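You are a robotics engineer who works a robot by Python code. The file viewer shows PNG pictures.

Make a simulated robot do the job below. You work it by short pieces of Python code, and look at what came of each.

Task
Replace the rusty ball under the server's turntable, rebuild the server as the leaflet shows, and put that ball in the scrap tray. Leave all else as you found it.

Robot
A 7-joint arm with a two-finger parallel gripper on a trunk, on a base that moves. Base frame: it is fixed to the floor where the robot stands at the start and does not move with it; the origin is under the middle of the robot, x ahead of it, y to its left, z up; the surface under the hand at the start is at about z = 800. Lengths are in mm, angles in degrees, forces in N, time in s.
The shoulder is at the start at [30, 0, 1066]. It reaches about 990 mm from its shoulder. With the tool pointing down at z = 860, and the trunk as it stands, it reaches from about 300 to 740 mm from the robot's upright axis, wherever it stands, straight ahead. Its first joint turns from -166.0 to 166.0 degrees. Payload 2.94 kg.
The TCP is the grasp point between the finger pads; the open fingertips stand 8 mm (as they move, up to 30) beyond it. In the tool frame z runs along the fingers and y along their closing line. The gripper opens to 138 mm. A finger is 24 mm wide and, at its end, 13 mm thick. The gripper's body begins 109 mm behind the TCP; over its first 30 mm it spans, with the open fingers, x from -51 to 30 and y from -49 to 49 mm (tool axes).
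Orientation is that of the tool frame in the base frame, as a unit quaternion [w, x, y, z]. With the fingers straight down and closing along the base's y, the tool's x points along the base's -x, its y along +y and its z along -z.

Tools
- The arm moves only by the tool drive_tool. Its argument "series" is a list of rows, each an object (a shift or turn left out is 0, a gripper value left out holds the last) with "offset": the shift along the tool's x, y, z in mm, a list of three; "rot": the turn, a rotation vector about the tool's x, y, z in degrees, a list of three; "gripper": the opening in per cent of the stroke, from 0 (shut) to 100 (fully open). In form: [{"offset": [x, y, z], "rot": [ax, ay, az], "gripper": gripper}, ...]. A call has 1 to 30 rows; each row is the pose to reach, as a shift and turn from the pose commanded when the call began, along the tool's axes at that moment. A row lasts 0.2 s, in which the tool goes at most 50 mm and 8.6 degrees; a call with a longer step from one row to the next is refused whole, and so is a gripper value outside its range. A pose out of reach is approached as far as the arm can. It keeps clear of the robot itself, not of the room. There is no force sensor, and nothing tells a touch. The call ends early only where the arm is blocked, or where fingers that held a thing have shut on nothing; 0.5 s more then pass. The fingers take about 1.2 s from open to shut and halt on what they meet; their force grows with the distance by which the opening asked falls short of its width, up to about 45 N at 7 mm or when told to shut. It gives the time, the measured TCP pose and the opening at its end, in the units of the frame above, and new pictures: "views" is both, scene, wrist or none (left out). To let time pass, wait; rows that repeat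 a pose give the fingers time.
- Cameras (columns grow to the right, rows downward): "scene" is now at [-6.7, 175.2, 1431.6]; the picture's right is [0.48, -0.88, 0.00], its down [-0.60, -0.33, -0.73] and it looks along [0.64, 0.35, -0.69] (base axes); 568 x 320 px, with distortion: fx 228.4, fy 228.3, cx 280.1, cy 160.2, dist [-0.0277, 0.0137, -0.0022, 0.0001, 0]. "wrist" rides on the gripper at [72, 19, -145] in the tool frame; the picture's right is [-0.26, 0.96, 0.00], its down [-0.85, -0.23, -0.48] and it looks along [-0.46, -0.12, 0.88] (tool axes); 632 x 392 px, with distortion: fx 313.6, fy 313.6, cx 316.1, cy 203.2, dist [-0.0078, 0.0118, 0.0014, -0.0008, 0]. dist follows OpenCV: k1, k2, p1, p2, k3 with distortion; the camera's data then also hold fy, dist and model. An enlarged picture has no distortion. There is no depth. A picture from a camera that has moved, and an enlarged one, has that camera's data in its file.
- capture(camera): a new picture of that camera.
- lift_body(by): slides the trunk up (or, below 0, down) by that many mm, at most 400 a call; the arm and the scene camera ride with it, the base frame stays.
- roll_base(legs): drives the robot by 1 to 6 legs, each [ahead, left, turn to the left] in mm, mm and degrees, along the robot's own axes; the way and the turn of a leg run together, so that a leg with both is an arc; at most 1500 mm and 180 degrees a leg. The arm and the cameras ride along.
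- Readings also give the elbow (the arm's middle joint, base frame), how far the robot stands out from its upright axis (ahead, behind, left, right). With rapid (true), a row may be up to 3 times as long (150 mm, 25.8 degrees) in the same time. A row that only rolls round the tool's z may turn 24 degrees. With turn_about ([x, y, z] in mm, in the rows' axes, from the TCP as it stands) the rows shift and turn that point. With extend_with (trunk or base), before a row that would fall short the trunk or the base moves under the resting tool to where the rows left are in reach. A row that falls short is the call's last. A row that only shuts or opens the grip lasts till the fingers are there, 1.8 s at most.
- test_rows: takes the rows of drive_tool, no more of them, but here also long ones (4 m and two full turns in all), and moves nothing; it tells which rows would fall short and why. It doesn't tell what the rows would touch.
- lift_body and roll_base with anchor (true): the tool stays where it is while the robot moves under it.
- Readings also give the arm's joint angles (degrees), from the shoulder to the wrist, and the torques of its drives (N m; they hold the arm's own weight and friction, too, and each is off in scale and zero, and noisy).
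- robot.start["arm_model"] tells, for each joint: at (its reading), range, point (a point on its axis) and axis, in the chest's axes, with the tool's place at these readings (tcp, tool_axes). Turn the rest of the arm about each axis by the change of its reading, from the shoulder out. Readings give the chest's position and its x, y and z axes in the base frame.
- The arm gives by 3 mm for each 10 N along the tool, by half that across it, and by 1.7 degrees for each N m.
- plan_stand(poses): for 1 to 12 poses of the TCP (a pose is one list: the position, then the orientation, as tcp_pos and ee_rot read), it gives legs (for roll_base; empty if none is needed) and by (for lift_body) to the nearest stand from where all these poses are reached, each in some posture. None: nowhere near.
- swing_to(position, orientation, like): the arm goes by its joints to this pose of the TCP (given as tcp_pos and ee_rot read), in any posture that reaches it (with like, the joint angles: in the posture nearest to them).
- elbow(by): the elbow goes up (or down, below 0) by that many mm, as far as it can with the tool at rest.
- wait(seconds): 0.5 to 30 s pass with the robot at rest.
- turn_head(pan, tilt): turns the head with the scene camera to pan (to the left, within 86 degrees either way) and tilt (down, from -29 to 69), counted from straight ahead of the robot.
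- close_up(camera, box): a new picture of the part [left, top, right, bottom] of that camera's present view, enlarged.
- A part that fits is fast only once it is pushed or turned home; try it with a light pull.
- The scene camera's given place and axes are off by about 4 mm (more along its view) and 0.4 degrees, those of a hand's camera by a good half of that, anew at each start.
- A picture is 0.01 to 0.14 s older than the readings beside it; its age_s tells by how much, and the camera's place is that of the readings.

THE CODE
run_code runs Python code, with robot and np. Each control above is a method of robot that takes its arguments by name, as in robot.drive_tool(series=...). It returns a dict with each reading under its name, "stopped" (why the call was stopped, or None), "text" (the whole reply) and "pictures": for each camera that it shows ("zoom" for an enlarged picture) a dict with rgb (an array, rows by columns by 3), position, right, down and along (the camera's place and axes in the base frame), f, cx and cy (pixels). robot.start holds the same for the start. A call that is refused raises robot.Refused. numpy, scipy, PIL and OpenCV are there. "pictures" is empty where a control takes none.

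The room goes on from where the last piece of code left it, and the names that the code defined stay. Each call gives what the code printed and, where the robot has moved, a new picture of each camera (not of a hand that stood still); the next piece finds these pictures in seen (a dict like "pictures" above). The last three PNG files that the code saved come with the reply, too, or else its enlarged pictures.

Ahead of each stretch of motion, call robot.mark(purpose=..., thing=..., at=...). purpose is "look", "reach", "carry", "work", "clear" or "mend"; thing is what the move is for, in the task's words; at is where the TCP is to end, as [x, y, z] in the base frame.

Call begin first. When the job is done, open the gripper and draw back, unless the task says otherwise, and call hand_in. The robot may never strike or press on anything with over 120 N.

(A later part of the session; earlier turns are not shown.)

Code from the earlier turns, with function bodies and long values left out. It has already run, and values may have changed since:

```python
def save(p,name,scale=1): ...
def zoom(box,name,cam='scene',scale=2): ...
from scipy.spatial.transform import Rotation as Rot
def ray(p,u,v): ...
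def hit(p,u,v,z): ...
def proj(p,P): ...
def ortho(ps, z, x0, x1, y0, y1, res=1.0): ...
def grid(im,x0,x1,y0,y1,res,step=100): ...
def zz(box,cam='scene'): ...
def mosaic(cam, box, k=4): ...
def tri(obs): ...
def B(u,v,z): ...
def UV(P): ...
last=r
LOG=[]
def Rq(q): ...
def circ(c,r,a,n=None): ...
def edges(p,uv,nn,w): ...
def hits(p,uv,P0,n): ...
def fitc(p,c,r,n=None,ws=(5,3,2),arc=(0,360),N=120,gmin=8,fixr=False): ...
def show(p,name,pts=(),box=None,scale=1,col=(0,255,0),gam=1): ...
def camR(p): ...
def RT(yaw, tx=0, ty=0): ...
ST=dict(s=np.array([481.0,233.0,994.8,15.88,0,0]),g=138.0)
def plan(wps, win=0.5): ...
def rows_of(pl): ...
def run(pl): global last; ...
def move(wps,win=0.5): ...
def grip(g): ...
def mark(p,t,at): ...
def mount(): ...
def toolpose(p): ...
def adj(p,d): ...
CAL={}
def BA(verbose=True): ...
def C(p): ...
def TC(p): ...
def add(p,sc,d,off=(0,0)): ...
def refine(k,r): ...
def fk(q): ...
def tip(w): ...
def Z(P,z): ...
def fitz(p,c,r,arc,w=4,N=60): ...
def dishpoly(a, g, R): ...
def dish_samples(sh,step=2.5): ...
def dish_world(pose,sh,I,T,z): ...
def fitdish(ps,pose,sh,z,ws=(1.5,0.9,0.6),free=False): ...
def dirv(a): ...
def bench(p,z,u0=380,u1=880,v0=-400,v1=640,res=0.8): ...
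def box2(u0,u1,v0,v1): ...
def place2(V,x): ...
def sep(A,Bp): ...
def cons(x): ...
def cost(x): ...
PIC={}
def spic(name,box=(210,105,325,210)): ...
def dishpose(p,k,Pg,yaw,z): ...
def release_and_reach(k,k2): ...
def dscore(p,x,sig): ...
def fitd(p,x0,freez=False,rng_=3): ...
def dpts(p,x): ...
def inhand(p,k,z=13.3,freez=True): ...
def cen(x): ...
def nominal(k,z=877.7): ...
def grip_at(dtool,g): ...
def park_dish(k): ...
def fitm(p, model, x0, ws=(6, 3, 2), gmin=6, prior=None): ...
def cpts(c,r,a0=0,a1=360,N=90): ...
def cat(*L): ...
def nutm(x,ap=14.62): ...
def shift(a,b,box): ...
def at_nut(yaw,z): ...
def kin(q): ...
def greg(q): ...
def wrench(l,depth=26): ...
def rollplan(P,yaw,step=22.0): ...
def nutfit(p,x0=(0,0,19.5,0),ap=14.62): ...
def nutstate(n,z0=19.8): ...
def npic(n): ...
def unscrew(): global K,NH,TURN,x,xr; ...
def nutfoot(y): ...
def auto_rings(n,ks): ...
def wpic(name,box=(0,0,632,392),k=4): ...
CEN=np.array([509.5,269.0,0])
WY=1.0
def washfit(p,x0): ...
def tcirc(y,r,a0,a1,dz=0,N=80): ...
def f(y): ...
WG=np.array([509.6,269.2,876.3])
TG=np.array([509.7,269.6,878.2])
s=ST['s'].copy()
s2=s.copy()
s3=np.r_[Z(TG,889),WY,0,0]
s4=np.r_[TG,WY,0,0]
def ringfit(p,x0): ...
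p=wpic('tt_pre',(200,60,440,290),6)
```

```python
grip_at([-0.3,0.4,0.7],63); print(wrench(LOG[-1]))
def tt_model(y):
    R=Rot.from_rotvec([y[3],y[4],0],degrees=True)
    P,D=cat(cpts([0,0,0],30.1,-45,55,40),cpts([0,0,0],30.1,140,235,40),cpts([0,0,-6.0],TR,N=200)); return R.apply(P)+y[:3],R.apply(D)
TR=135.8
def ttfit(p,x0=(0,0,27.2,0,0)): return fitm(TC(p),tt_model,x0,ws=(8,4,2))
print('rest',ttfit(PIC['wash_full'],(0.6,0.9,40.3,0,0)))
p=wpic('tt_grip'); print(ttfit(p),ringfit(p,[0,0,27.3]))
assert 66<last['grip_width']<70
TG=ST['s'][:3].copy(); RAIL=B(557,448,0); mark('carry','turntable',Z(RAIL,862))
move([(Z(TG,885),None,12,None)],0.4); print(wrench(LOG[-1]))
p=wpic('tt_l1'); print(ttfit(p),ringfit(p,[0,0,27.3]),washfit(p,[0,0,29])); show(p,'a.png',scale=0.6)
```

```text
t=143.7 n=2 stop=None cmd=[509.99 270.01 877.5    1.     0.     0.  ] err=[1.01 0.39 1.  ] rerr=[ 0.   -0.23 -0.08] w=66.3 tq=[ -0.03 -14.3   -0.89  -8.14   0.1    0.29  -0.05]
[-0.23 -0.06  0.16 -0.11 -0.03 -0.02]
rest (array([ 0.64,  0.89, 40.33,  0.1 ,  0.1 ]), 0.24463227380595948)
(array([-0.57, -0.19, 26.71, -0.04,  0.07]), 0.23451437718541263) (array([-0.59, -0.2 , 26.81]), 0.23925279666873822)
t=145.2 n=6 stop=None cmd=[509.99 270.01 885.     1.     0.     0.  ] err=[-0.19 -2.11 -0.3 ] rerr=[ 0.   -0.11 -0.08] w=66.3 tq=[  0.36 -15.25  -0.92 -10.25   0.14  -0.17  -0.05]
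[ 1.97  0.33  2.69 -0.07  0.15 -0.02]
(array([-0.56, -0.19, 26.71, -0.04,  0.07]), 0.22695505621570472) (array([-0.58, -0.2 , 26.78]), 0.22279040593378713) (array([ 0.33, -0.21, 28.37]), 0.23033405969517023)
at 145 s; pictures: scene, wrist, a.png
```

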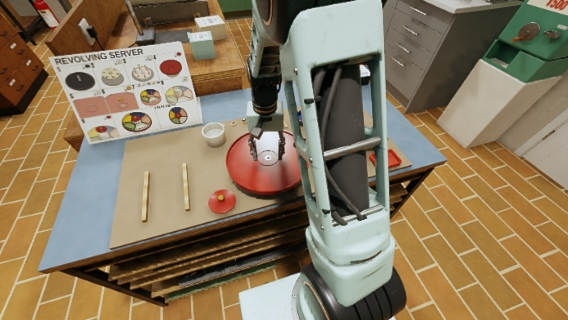

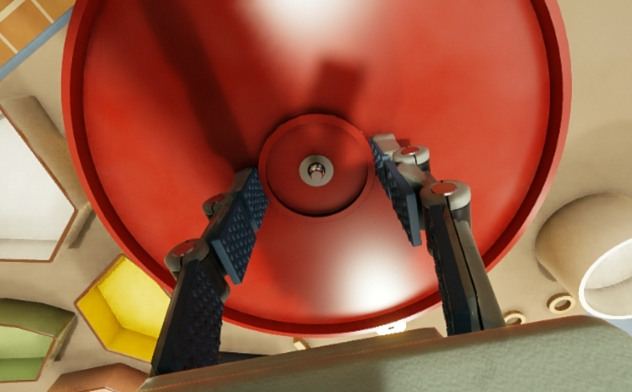

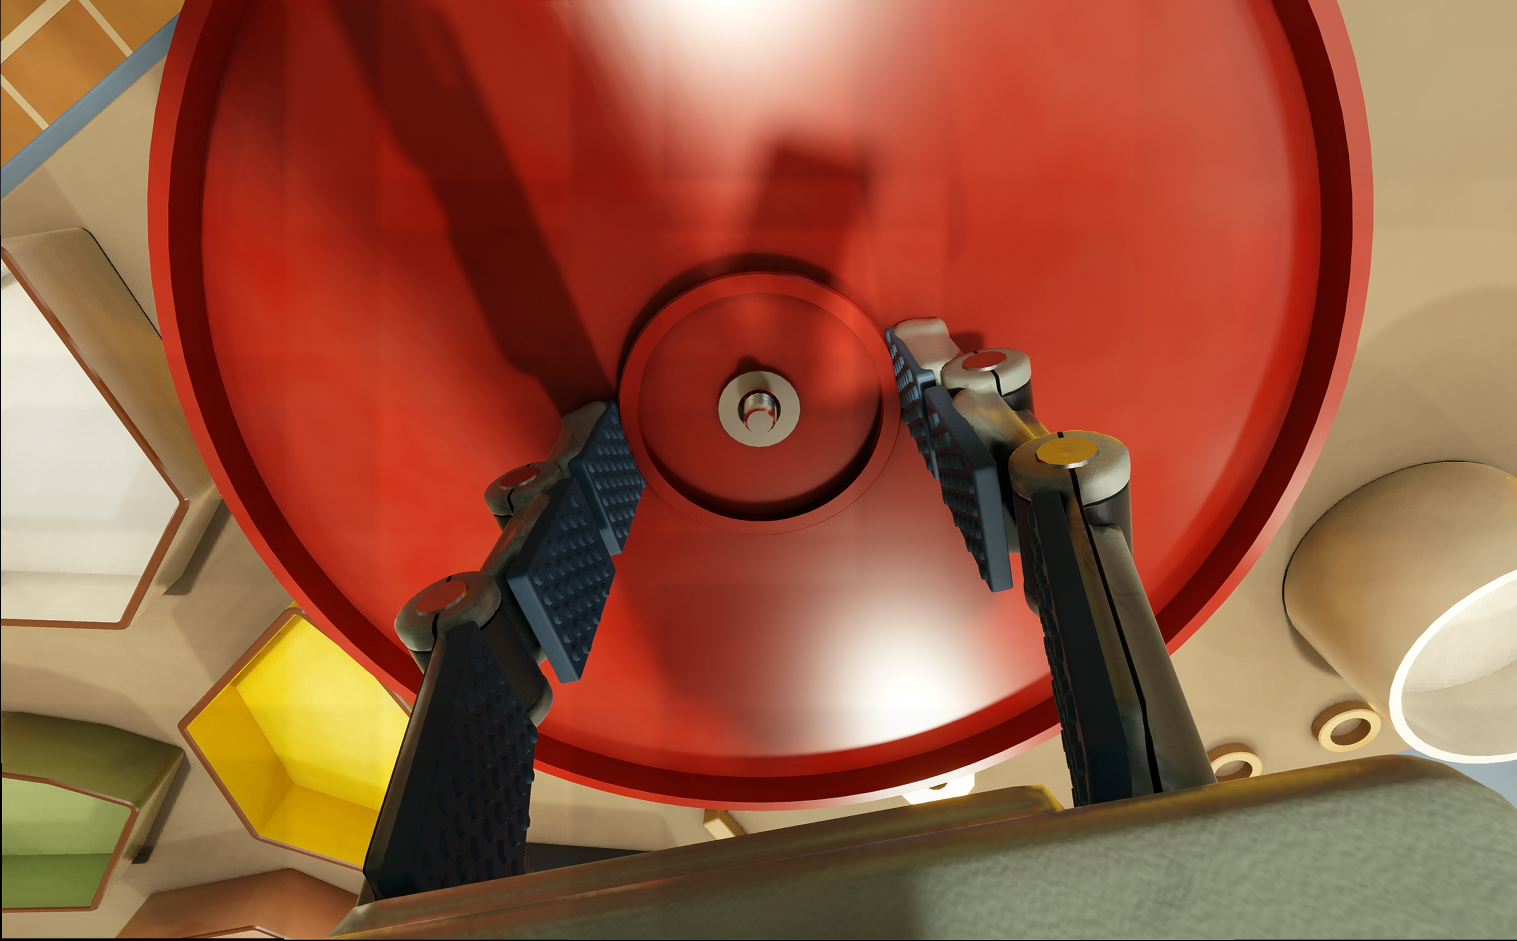

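```python
RAIL=B(560,450,0); T1=TG+[-0.9,-0.2,0]
mark('carry','turntable',Z(RAIL,862))
move([(Z(T1,887),None,15,None),(Z(T1,906),None,30,None),(Z(T1,925),None,60,None),(Z(RAIL,925),None,150,None),(Z(RAIL,874),None,70,None)],0.6); print(wrench(LOG[-1]))
p=wpic('tt_l2'); print(ttfit(p),washfit(p,[0,0,29])); show(p,'a.png',scale=0.6)
s=spic('s_open',(95,105,325,245)); show(s,'b.png',scale=1.1,gam=0.8)
```

```text
t=150.3 n=24 stop=None cmd=[416.32 585.48 874.     1.     0.     0.  ] err=[ 1.78 -0.08 -1.3 ] rerr=[ 0.23 -0.11 -0.08] w=66.3 tq=[  0.18 -21.1   -0.5  -10.88   0.18   0.18  -0.1 ]
[ 0.27  0.34  4.1  -0.05  0.08  0.02]
(array([-0.56, -0.2 , 26.71, -0.04,  0.07]), 0.22871945833521784) (array([ 0.31, -0.21, 28.42]), 0.2349532945427463)
at 150 s; pictures: scene, wrist, a.png, b.png
```

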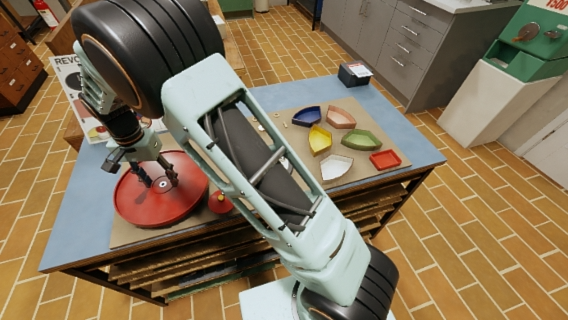

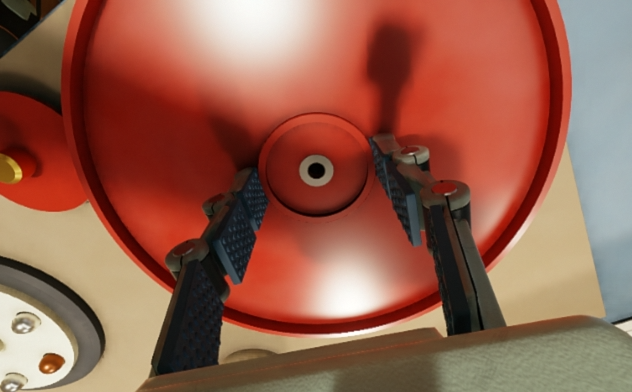

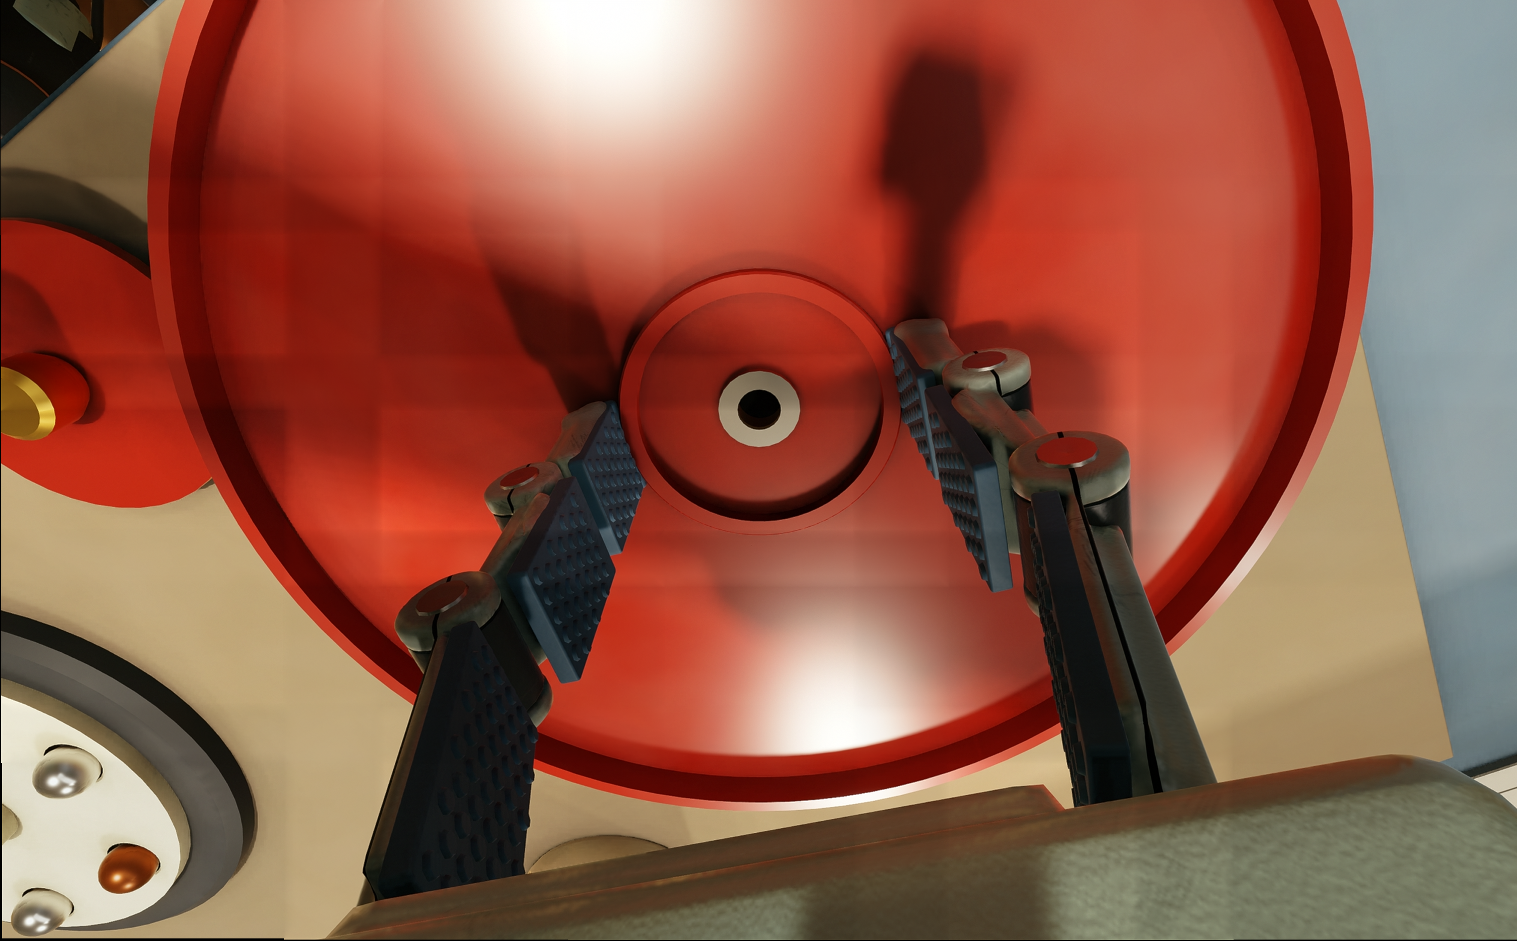

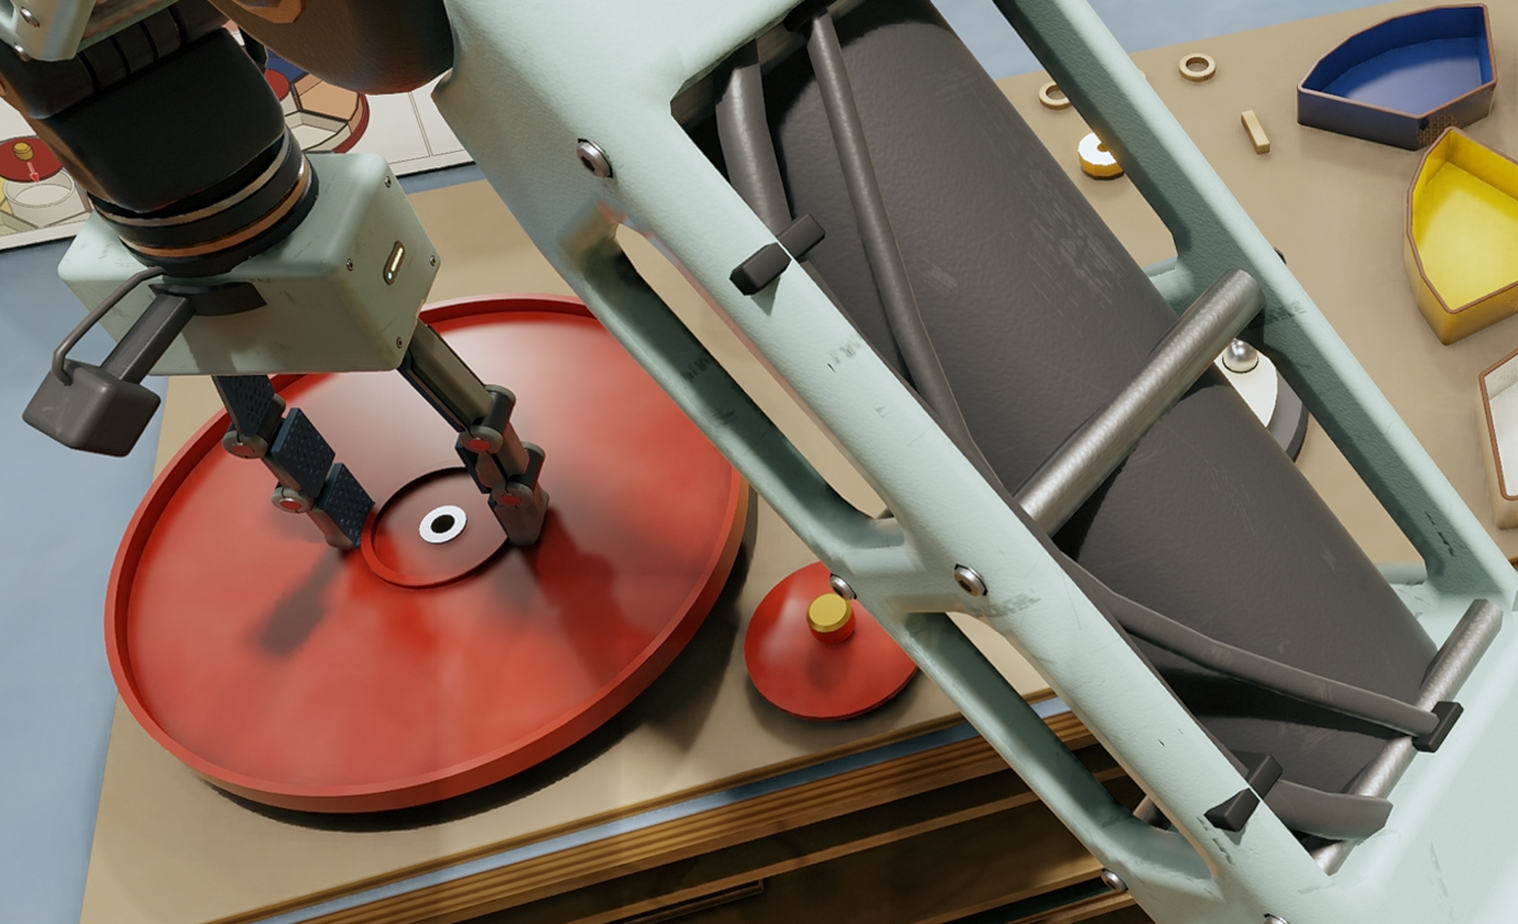

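```python
mark('carry','turntable',Z(RAIL,860.5))
move([(Z(RAIL,860.5),None,20,None)],0.5); print(wrench(LOG[-1]))
p=wpic('tt_l3'); print(ttfit(p),washfit(p,[0,0,29])); print(toolpose(p)[0],toolpose(PIC['tt_l2'])[0])
show(p,'a.png',box=(0,1000,600,1568),scale=1.5); show(p,'b.png',box=(1170,590,1360,770),scale=5,gam=0.5)
```

```text
t=151.6 n=6 stop=None cmd=[416.32 585.48 860.5    1.     0.     0.  ] err=[ 0.48 -0.08  2.7 ] rerr=[ 0.   -0.11  0.03] w=66.3 tq=[  1.09 -17.59  -0.78  -8.53   0.08   0.55  -0.15]
[ 0.53 -1.22 -1.69  0.06  0.29  0.06]
(array([-0.56, -0.17, 26.68,  0.04,  0.04]), 0.23509257182026827) (array([ 0.33, -0.2 , 28.43]), 0.22837075617092553)
[416.8  584.99 863.12] [418.83 586.4  872.46]
at 152 s; pictures: scene, wrist, a.png, b.png
```

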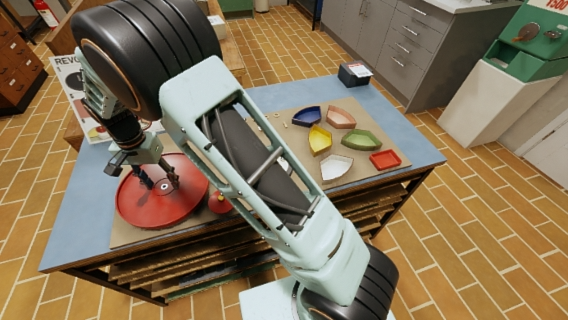

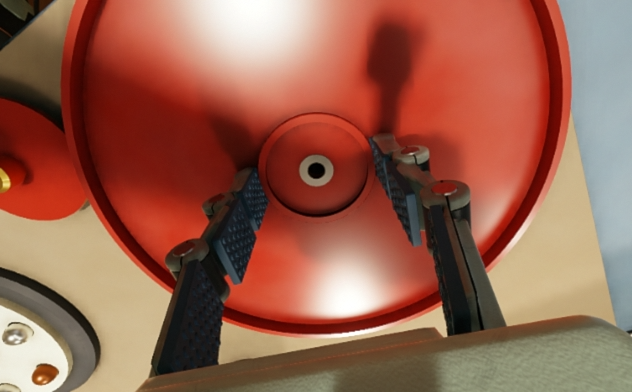

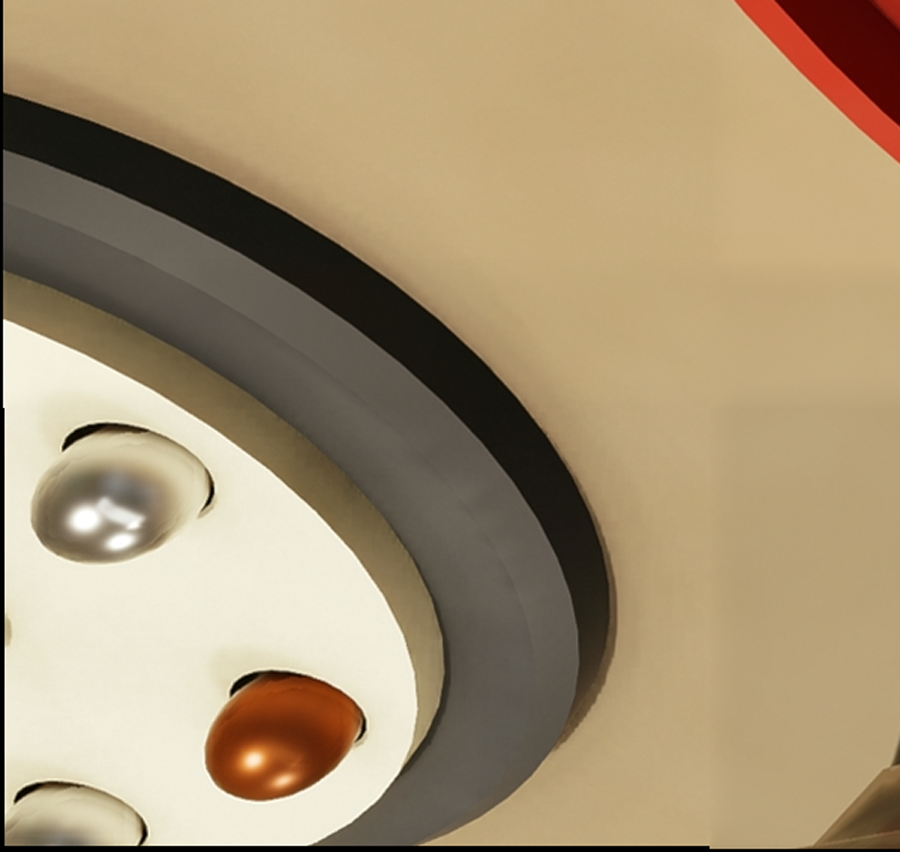

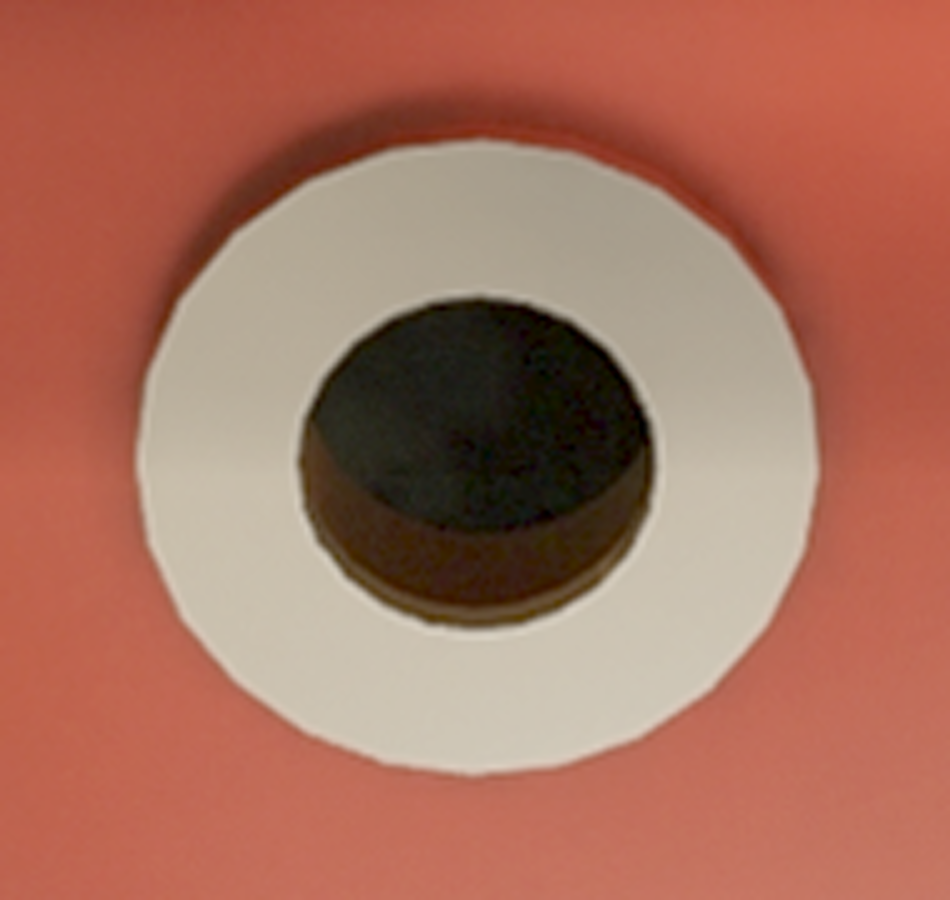

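```python
def spherem(p,c,r,a0=0,a1=360,N=72):
    d=c-p['position']; L=np.linalg.norm(d); d=d/L; e1=np.cross(p['down'],d); e1/=np.linalg.norm(e1); e2=np.cross(d,e1); a=np.radians(np.linspace(a0,a1,N,endpoint=False))
    return c-d*r*r/L+r*np.sqrt(1-r*r/L/L)*(np.cos(a)[:,None]*e1+np.sin(a)[:,None]*e2), -np.sin(a)[:,None]*e1+np.cos(a)[:,None]*e2
q=C(PIC['blue_pre']); B3=(CAL['pts']['ring2']+CAL['pts']['ring4'])/2
for z in (822,823,824):
    y,e=fitm(q,lambda y:spherem(q,np.r_[y[:2],z],y[2],-110,110),[B3[0],B3[1],9.5],ws=(10,5,2)); print('spare',z,y,e,B3)
q=C(PIC['tt_l3']); RB=hit(q,283/1.5,1000+735/1.5,834.5); print(RB,RB-CEN,np.degrees(np.arctan2(*(RB-CEN)[[1,0]])))
TTP=ST['s'][:3].copy()
mark('clear','turntable',Z(RAIL,900))
s=ST['s'].copy(); s[2]=861.5; run([(s,63),(s,77)])
p=wpic('tt_rel'); print(ttfit(p),washfit(p,[0,0,29]))
BY=float((np.degrees(np.arctan2(*(RB-CEN)[[1,0]]))+30)%90-30); print(BY)
mark('reach','rusty ball',Z(RB,862))
move([(Z(RAIL,885),None,70,None),(Z(RAIL,915),None,140,None),(Z(RB,915),BY,220,31),(Z(RB,890),BY,70,None)])
p=wpic('rb_pre'); show(p,'a.png',box=(500,100,2000,1300),scale=0.9)
s=spic('s_rb',(215,105,330,205)); show(s,'b.png',scale=2,gam=0.8)
```

```text
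spare 822 [737.72 368.71   8.9 ] 0.22613662012272867 [738.16 368.49 816.62]
spare 823 [737.   368.69   8.86] 0.21599988200150652 [738.16 368.49 816.62]
spare 824 [736.29 368.67   8.82] 0.21256561770050114 [738.16 368.49 816.62]
[544.96 307.4  834.5 ] [ 35.46  38.4  834.5 ] 47.27862158634469
t=152.3 n=2 stop=None cmd=[416.32 585.48 861.5    1.     0.     0.  ] err=[-0.32 -1.18 -0.5 ] rerr=[ 0.   -0.11  0.03] w=77.0 tq=[  0.56 -19.51  -0.36  -8.88   0.21   0.11  -0.14]
(array([-1.76, -0.75, 27.9 ,  0.1 ,  0.15]), 1.0395156643971006) (array([-0.8 ,  1.18, 27.12]), 0.24102957196415264)
47.278621586344684
t=155.6 n=14 stop=None cmd=[544.96 307.4  890.    47.28   0.     0.  ] err=[ 0.04  0.3  -0.5 ] rerr=[-0.26  0.01  0.01] w=31.3 tq=[ -0.18 -16.19   0.01  -8.72   0.1    0.12  -0.01]
at 156 s; pictures: scene, wrist, a.png, b.png
```

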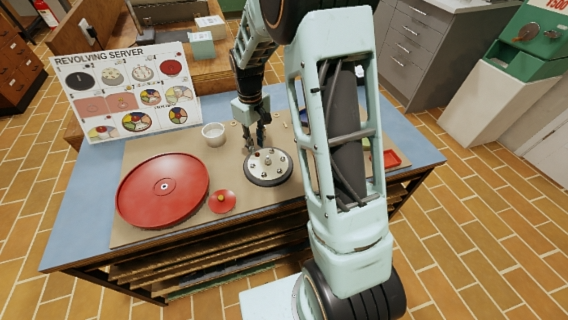

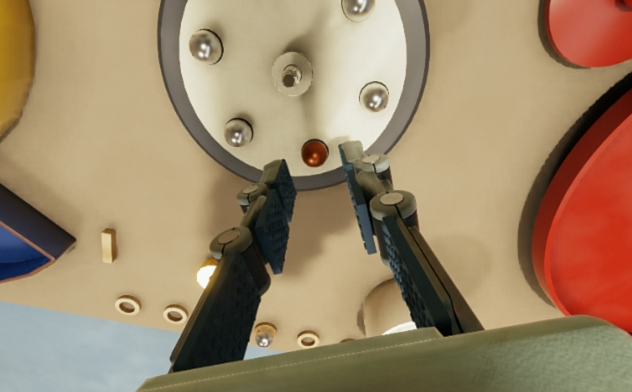

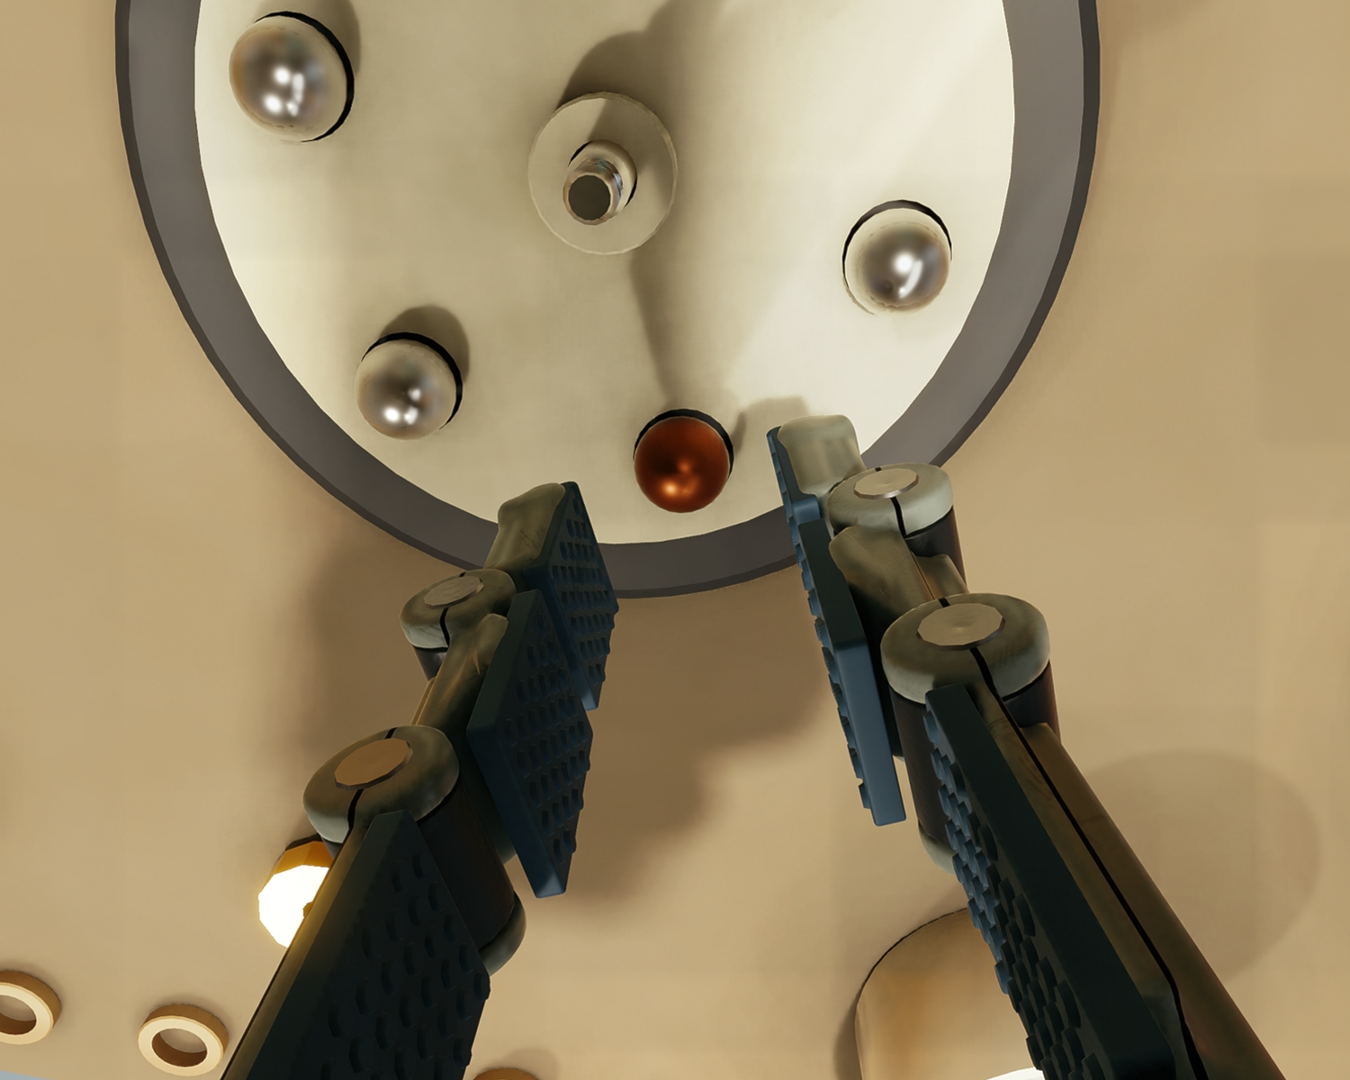

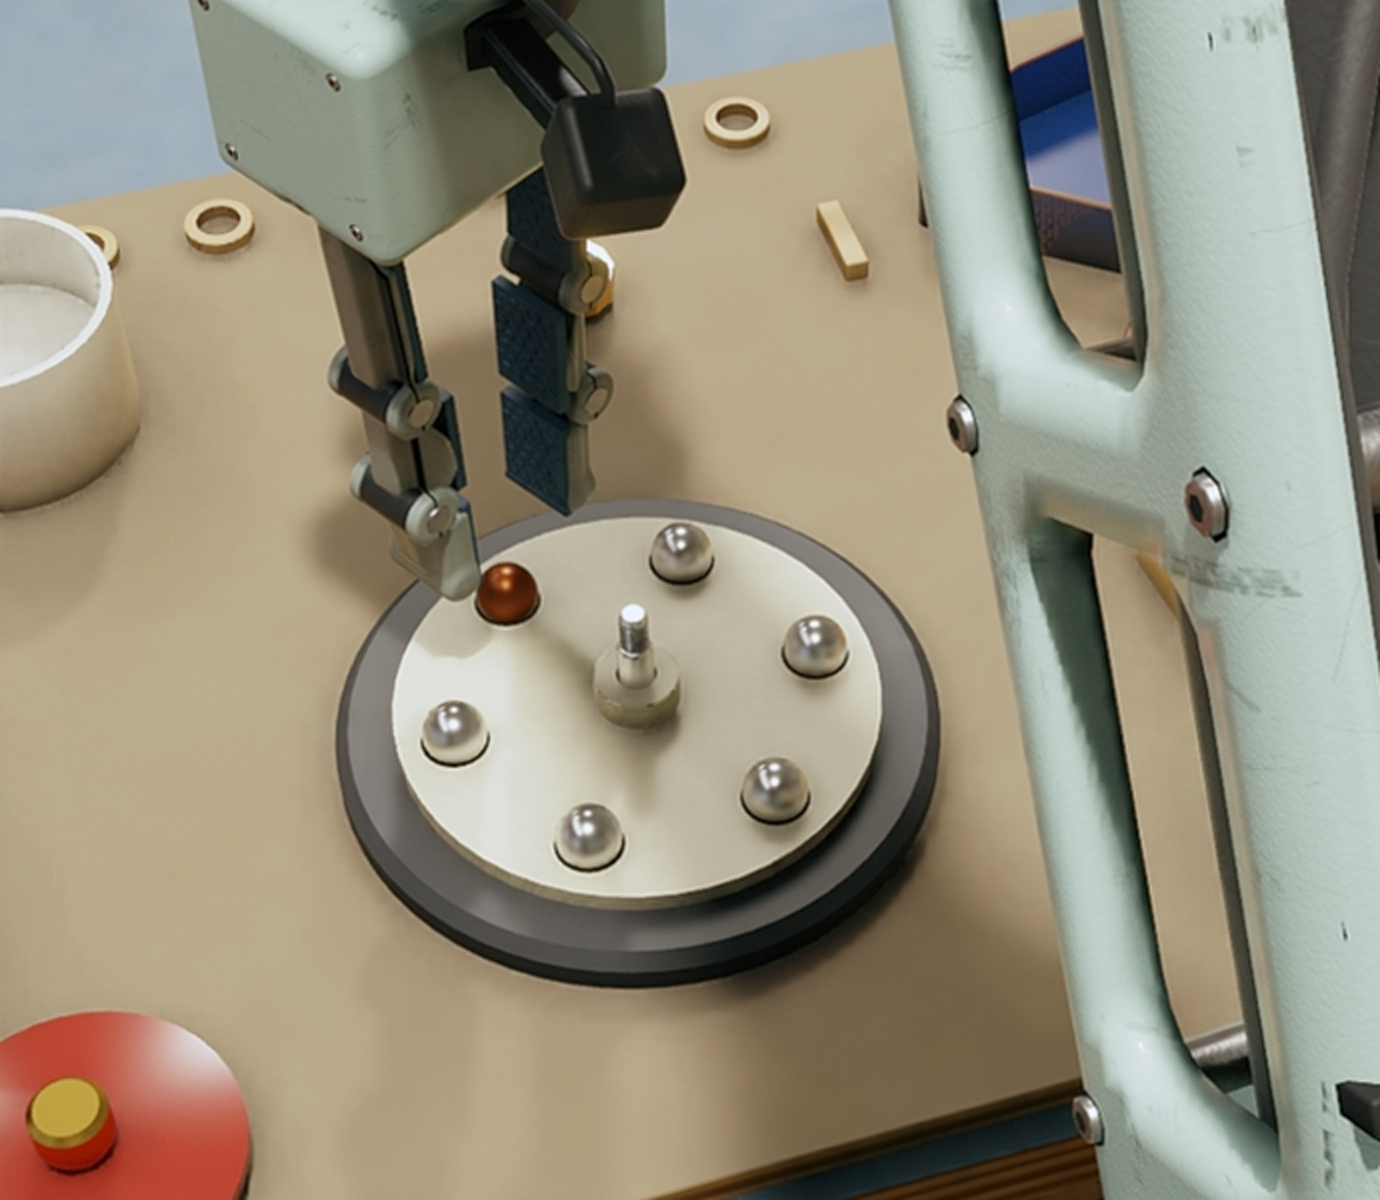

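```python
p=PIC['rb_pre']; auto_rings('rb_pre',['ring5','ring6']); BA(False); q=C(p); qs=C(PIC['s_rb']); qt=TC(p)
def px(u,v): return 500+u/.9,100+v/.9
c0=hit(qt,*px(682,464),55)
for z in (54,55.5,57):
    y,e=fitm(qt,lambda y:spherem(qt,np.r_[y[:2],z],y[2],10,170),[*hit(qt,*px(682,464),z)[:2],8.8],ws=(6,3,2)); print(z,y,e)
# spindle top and cage outline in the tool frame
ys,e=fitm(qt,lambda y:cpts([y[0],y[1],25.3],y[2]),[*hit(qt,*px(589,197),25.3)[:2],3],ws=(5,2)); print('spindle',ys,e)
for z in (57,59,61):
    y,e=fitm(qt,lambda y:cpts([y[0],y[1],z],y[2],80,290,160),[ys[0],ys[1],68],ws=(14,6,2)); print('cage',z,y,e)
fw,e=fitm(q,lambda y:cpts([y[0],y[1],831],y[2],-60,140,160),[CEN[0],CEN[1],68],ws=(14,6,2)); print(fw)
fs,e=fitm(qs,lambda y:cpts([y[0],y[1],831],y[2],-110,110,160),[CEN[0],CEN[1],68],ws=(5,3,2)); print(fs)
print('cage centre',tri([(q,*proj(q,np.r_[fw[:2],831])),(qs,*proj(qs,np.r_[fs[:2],831]))]))
print('ball',tri([(q,*px(682,464)),(qs,507/2,591/2),(C(PIC['tt_l3']),283/1.5,1000+735/1.5)]))
print('spindle',tri([(q,*proj(qt,np.r_[ys[:2],25.3])),(qs,632.5/2,612/2)]))
print('cage foot',fitm(qs,lambda y:cpts([fs[0],fs[1],y[0]],fs[2],150,210),[826],ws=(4,2)))
print(qt['position'],q['position'],toolpose(p)[0])
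```

```text
rb_pre ring5 [-0.24  0.33  0.  ] 7.33 0.034
rb_pre ring6 [-0.19  0.31  0.  ] 7.32 0.031
54 [ 1.84 -1.13  8.68] 0.2413089709933789
55.5 [ 1.32 -1.28  8.74] 0.23086658285070635
57 [ 0.83 -1.42  8.82] 0.2311132784024596
spindle [52.9  -0.5   2.96] 0.07584885403190472
cage 57 [52.95  0.01 66.56] 0.25071483960476404
cage 59 [52.78 -0.17 67.22] 0.25409676631740463
cage 61 [52.63 -0.36 67.89] 0.25971851482269714
[509.76 268.78  67.24]
[508.2  269.2   67.77]
cage centre (array([510.01, 269.03, 828.82]), [0.3, 0.3])
ball (array([545.38, 306.41, 833.75]), [0.2, 0.3, 0.3])
spindle (array([509.97, 268.89, 864.36]), [0.2, 0.2])
cage foot (array([830.93]), 0.15934084753031788)
[  69.15   18.15 -143.66] [ 485.14  269.99 1033.65] [545.27 308.27 889.84]
at 156 s; pictures: none, as the robot has not moved
```

```python
RB=np.array([545.4,306.3,860.0]); mark('reach','rusty ball',RB)
move([(RB,None,35,25)],0.4); print(wrench(LOG[-1]))
def ballfit(p,x0,r=8.76,a=(10,170)):
    q=TC(p); return fitm(q,lambda y:spherem(q,y,r,*a),x0,ws=(14,6,2))
BB=(240,100,400,240)
p=wpic('rb_dn',BB,6); y,e=ballfit(p,[0,0,26.5],a=(-20,200)); print(y,e); show(p,'a.png',gam=0.8)
```

```text
t=157.2 n=7 stop=None cmd=[545.4  306.3  860.    47.28   0.     0.  ] err=[-0.1  0.5 -0.3] rerr=[-0.26  0.01  0.01] w=25.3 tq=[ -0.12 -16.25  -0.33  -8.41   0.14   0.14  -0.02]
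[ 0.27  0.33 -0.66 -0.13 -0.04 -0.05]
[ 0.96 -0.06 25.5 ] 0.4808011001629342
at 157 s; pictures: scene, wrist, a.png
```

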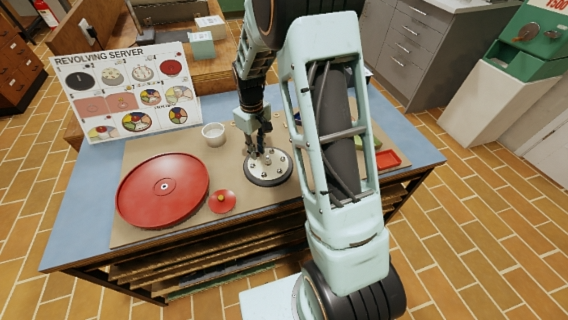

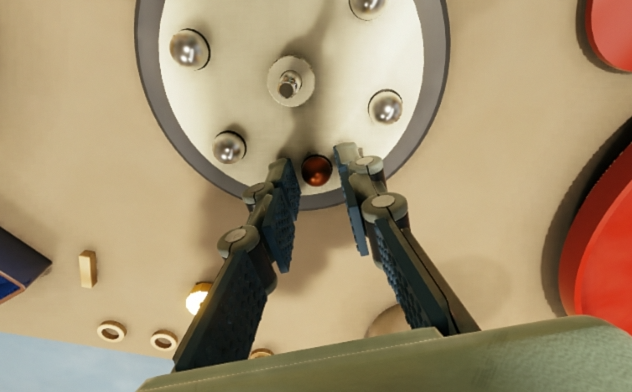

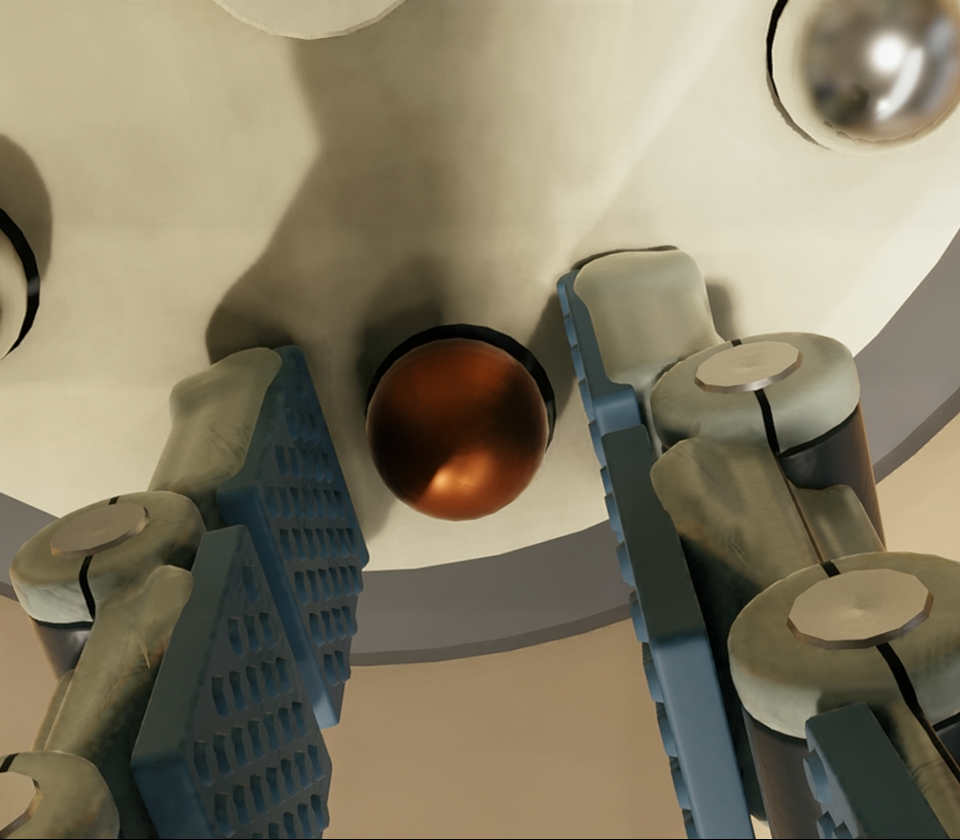

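```python
grip(13); assert 15<last['grip_width']<19
p=wpic('rb_g',BB,6); print(ballfit(p,[1,0,25.5],a=(40,140)))
TRAY=B(464,-272,849.5); mark('carry','rusty ball',TRAY)
move([(Z(RB,875),None,35,None),(Z(RB,925),None,110,None),(Z(TRAY,915),16.5,220,None),(Z(TRAY,880),16.5,90,None)])
assert 15<last['grip_width']<19
p=wpic('rb_tray'); show(p,'a.png',scale=0.6)
s=spic('s_hole',(215,105,330,205)); show(s,'b.png',scale=2,gam=0.8)
```

```text
t=157.9 n=1 stop=None cmd=[545.4  306.3  860.    47.28   0.     0.  ] err=[-0.2  0.5 -0.4] rerr=[-0.26  0.01  0.01] w=17.9 tq=[ -0.09 -16.06  -0.26  -8.58   0.12   0.22  -0.09]
(array([ 0.11, -0.04, 27.17]), 0.24099344893314345)
t=162.0 n=19 stop=None cmd=[ 520.53 -135.39  880.     16.5     0.      0.  ] err=[ 0.17 -0.81  0.8 ] rerr=[-0.19 -0.26 -0.17] w=17.9 tq=[  0.12 -17.56  -1.01  -8.97   0.16   0.2   -0.03]
at 162 s; pictures: scene, wrist, a.png, b.png
```

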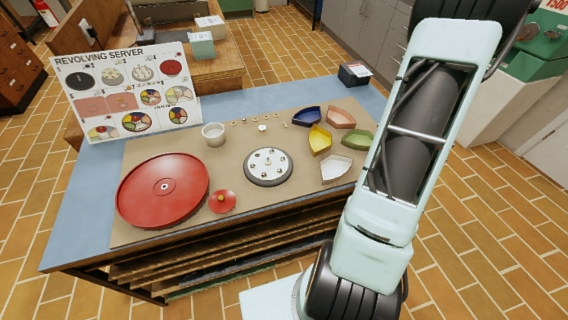

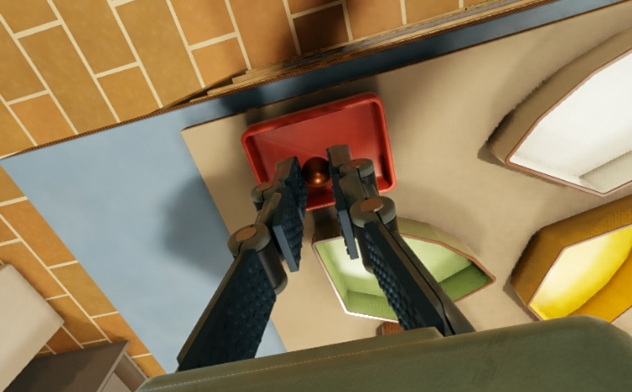

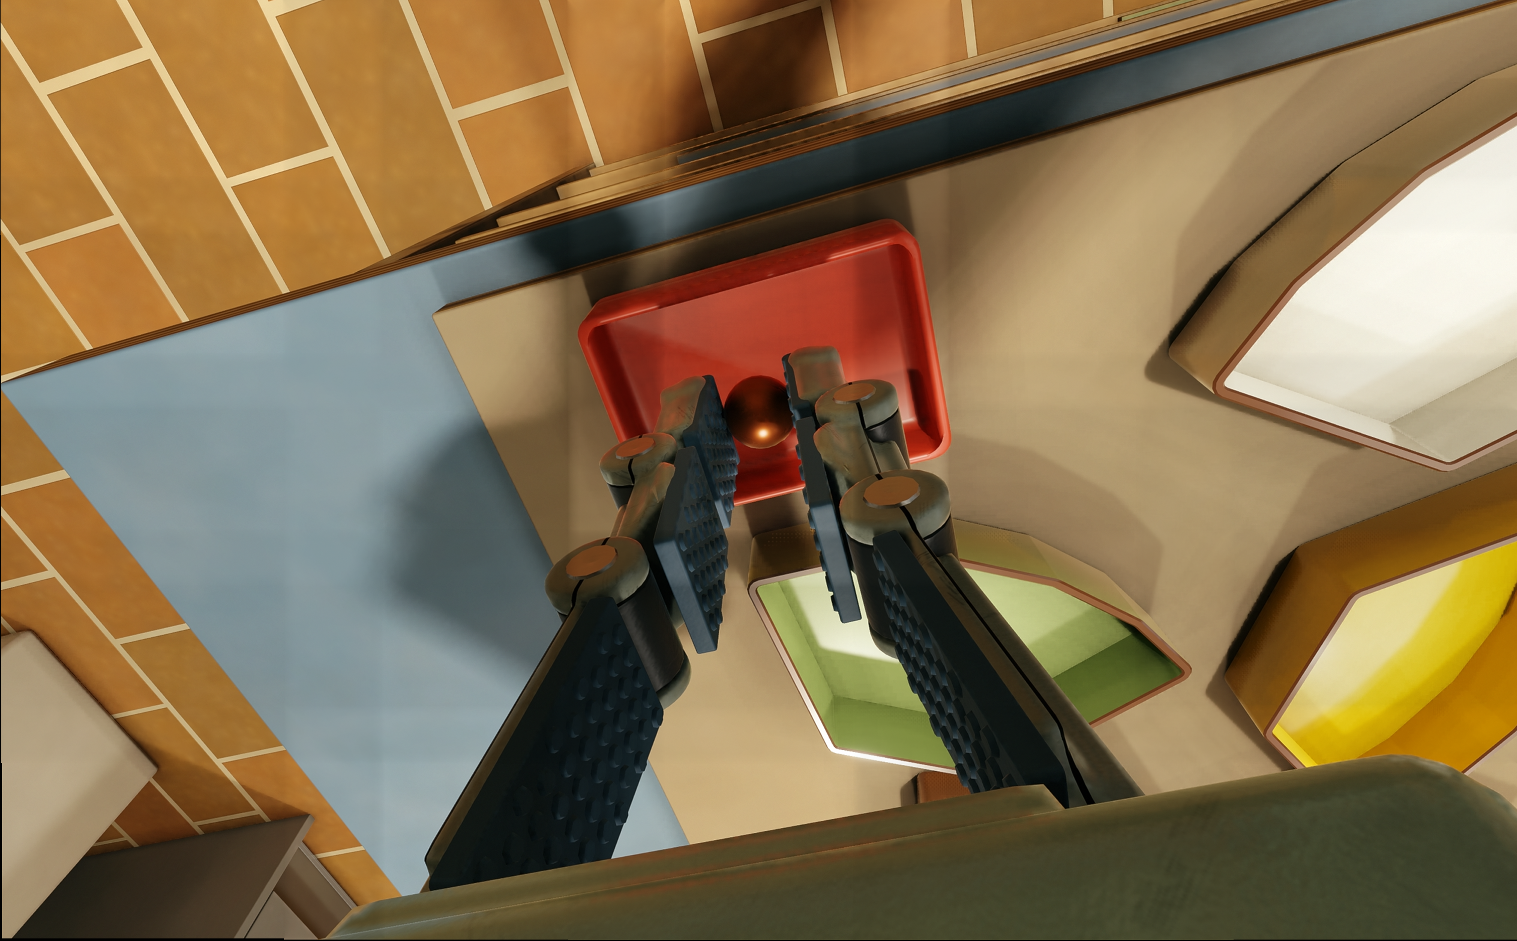

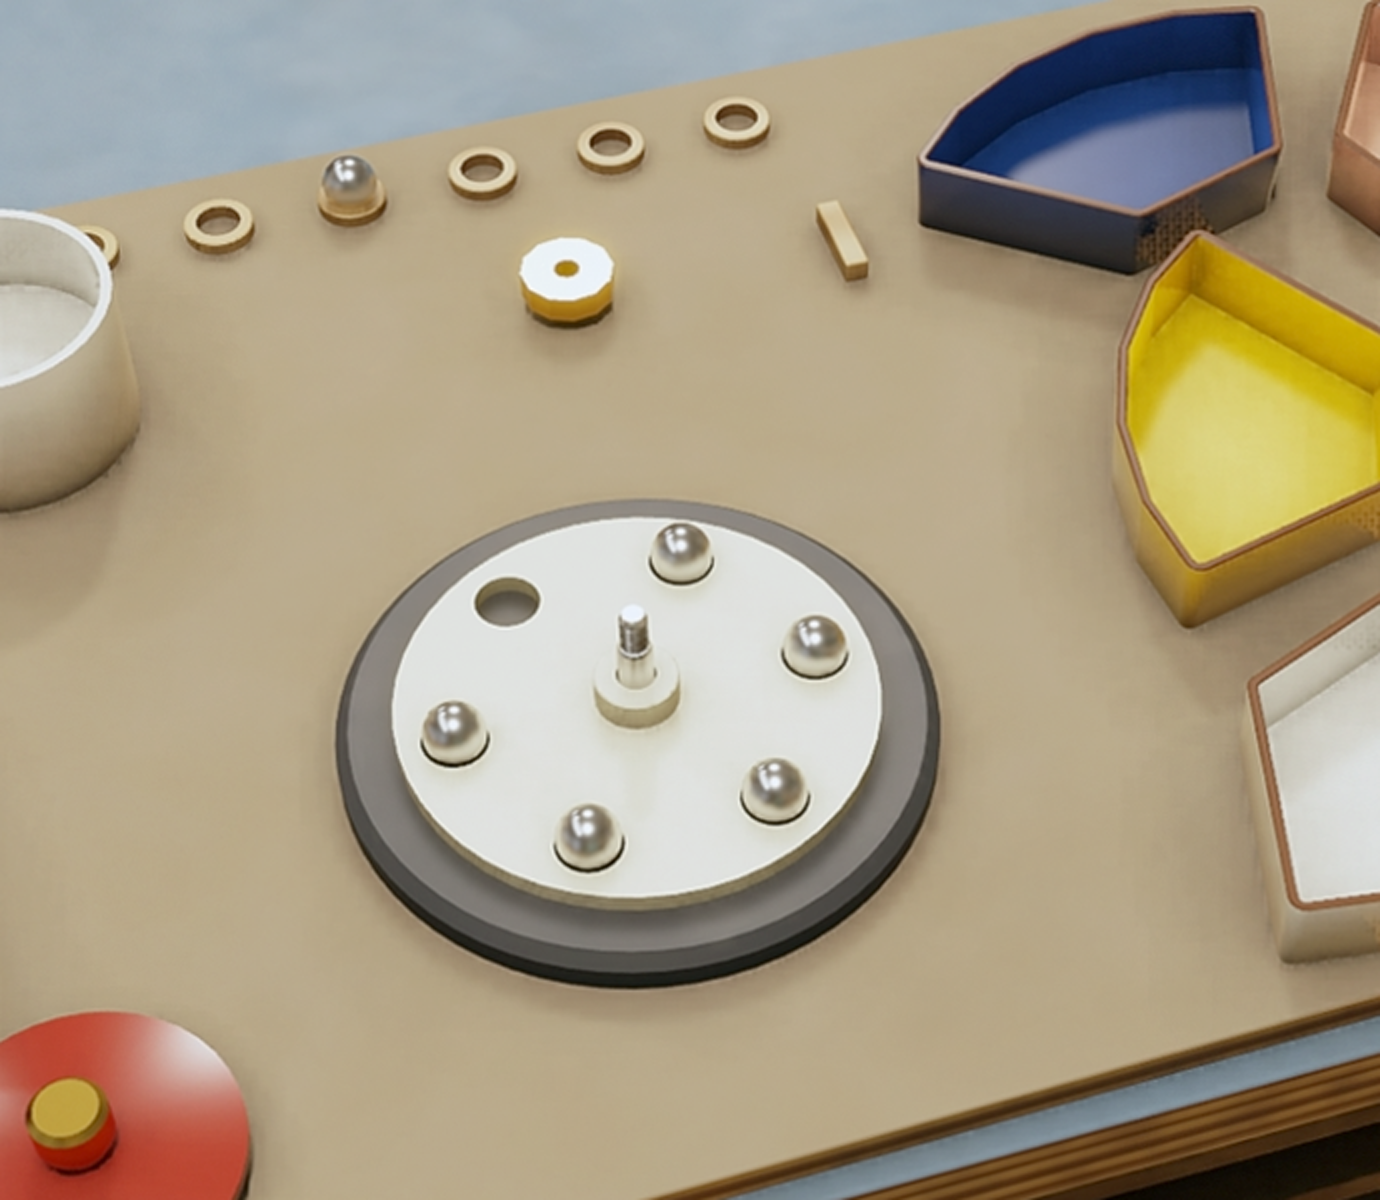

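```python
q=C(PIC['rb_tray']); print([UV(hit(q,u/.6,v/.6,833)) for u,v in [(578,324),(912,227),(953,452)]])
TRAY[2]=849.8; mark('carry','rusty ball',TRAY)
move([(TRAY,None,45,None)]); print(wrench(LOG[-1]))
mark('clear','rusty ball',Z(TRAY,900)); grip(27)
p=wpic('rb_rel',BB,6); print(ballfit(p,[0,0,27],8.85,a=(-20,200))); show(p,'b.png',gam=0.8)
NB=np.array([738.3,368.6,849.0]); NY=32
pl=plan([(Z(TRAY,880),None,90,None),(Z(TRAY,908),None,140,None),(Z(NB,908),NY,230,None),(Z(NB,868),NY,70,None)])
t=robot.test_rows(series=rows_of(pl))['text']; print(t); assert 'every row is in reach' in t
mark('reach','spare ball',NB); run(pl)
p=wpic('nb_pre',BB,6); y,e=ballfit(p,[0,0,46],8.9,a=(-20,200)); print(y,e); show(p,'a.png',[proj(TC(p),spherem(TC(p),y,8.9)[0])],gam=0.8)
```

```text
[array([ 435.82, -314.74,  833.  ]), array([ 433.5 , -227.78,  833.  ]), array([ 496.39, -226.02,  833.  ])]
t=163.5 n=6 stop=None cmd=[ 520.53 -135.39  849.8    16.5     0.      0.  ] err=[-0.33 -0.11  1.6 ] rerr=[-0.21 -0.15 -0.29] w=17.9 tq=[ -0.89 -15.36  -0.56  -8.11   0.3    0.07  -0.03]
[ 1.68  0.58 -4.05 -0.16  0.22 -0.04]
t=164.1 n=1 stop=None cmd=[ 520.53 -135.39  849.8    16.5     0.      0.  ] err=[-0.53  0.19 -0.4 ] rerr=[-0.21 -0.15 -0.29] w=26.8 tq=[  0.81 -18.18  -1.17  -8.44   0.2    0.19  -0.12]
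(array([-31.64,  -7.01,  95.37]), 0.5658121279956908)
every row is in reach
t=168.4 n=20 stop=None cmd=[738.3 368.6 868.   32.    0.    0. ] err=[0.4 0.4 2.6] rerr=[ 0.05  0.25 -0.2 ] w=26.8 tq=[  0.18 -25.16  -0.52 -10.31   0.16   0.15  -0.12]
[ 0.2  -0.08 47.61] 0.735551689061553
at 168 s; pictures: scene, wrist, b.png, a.png
```

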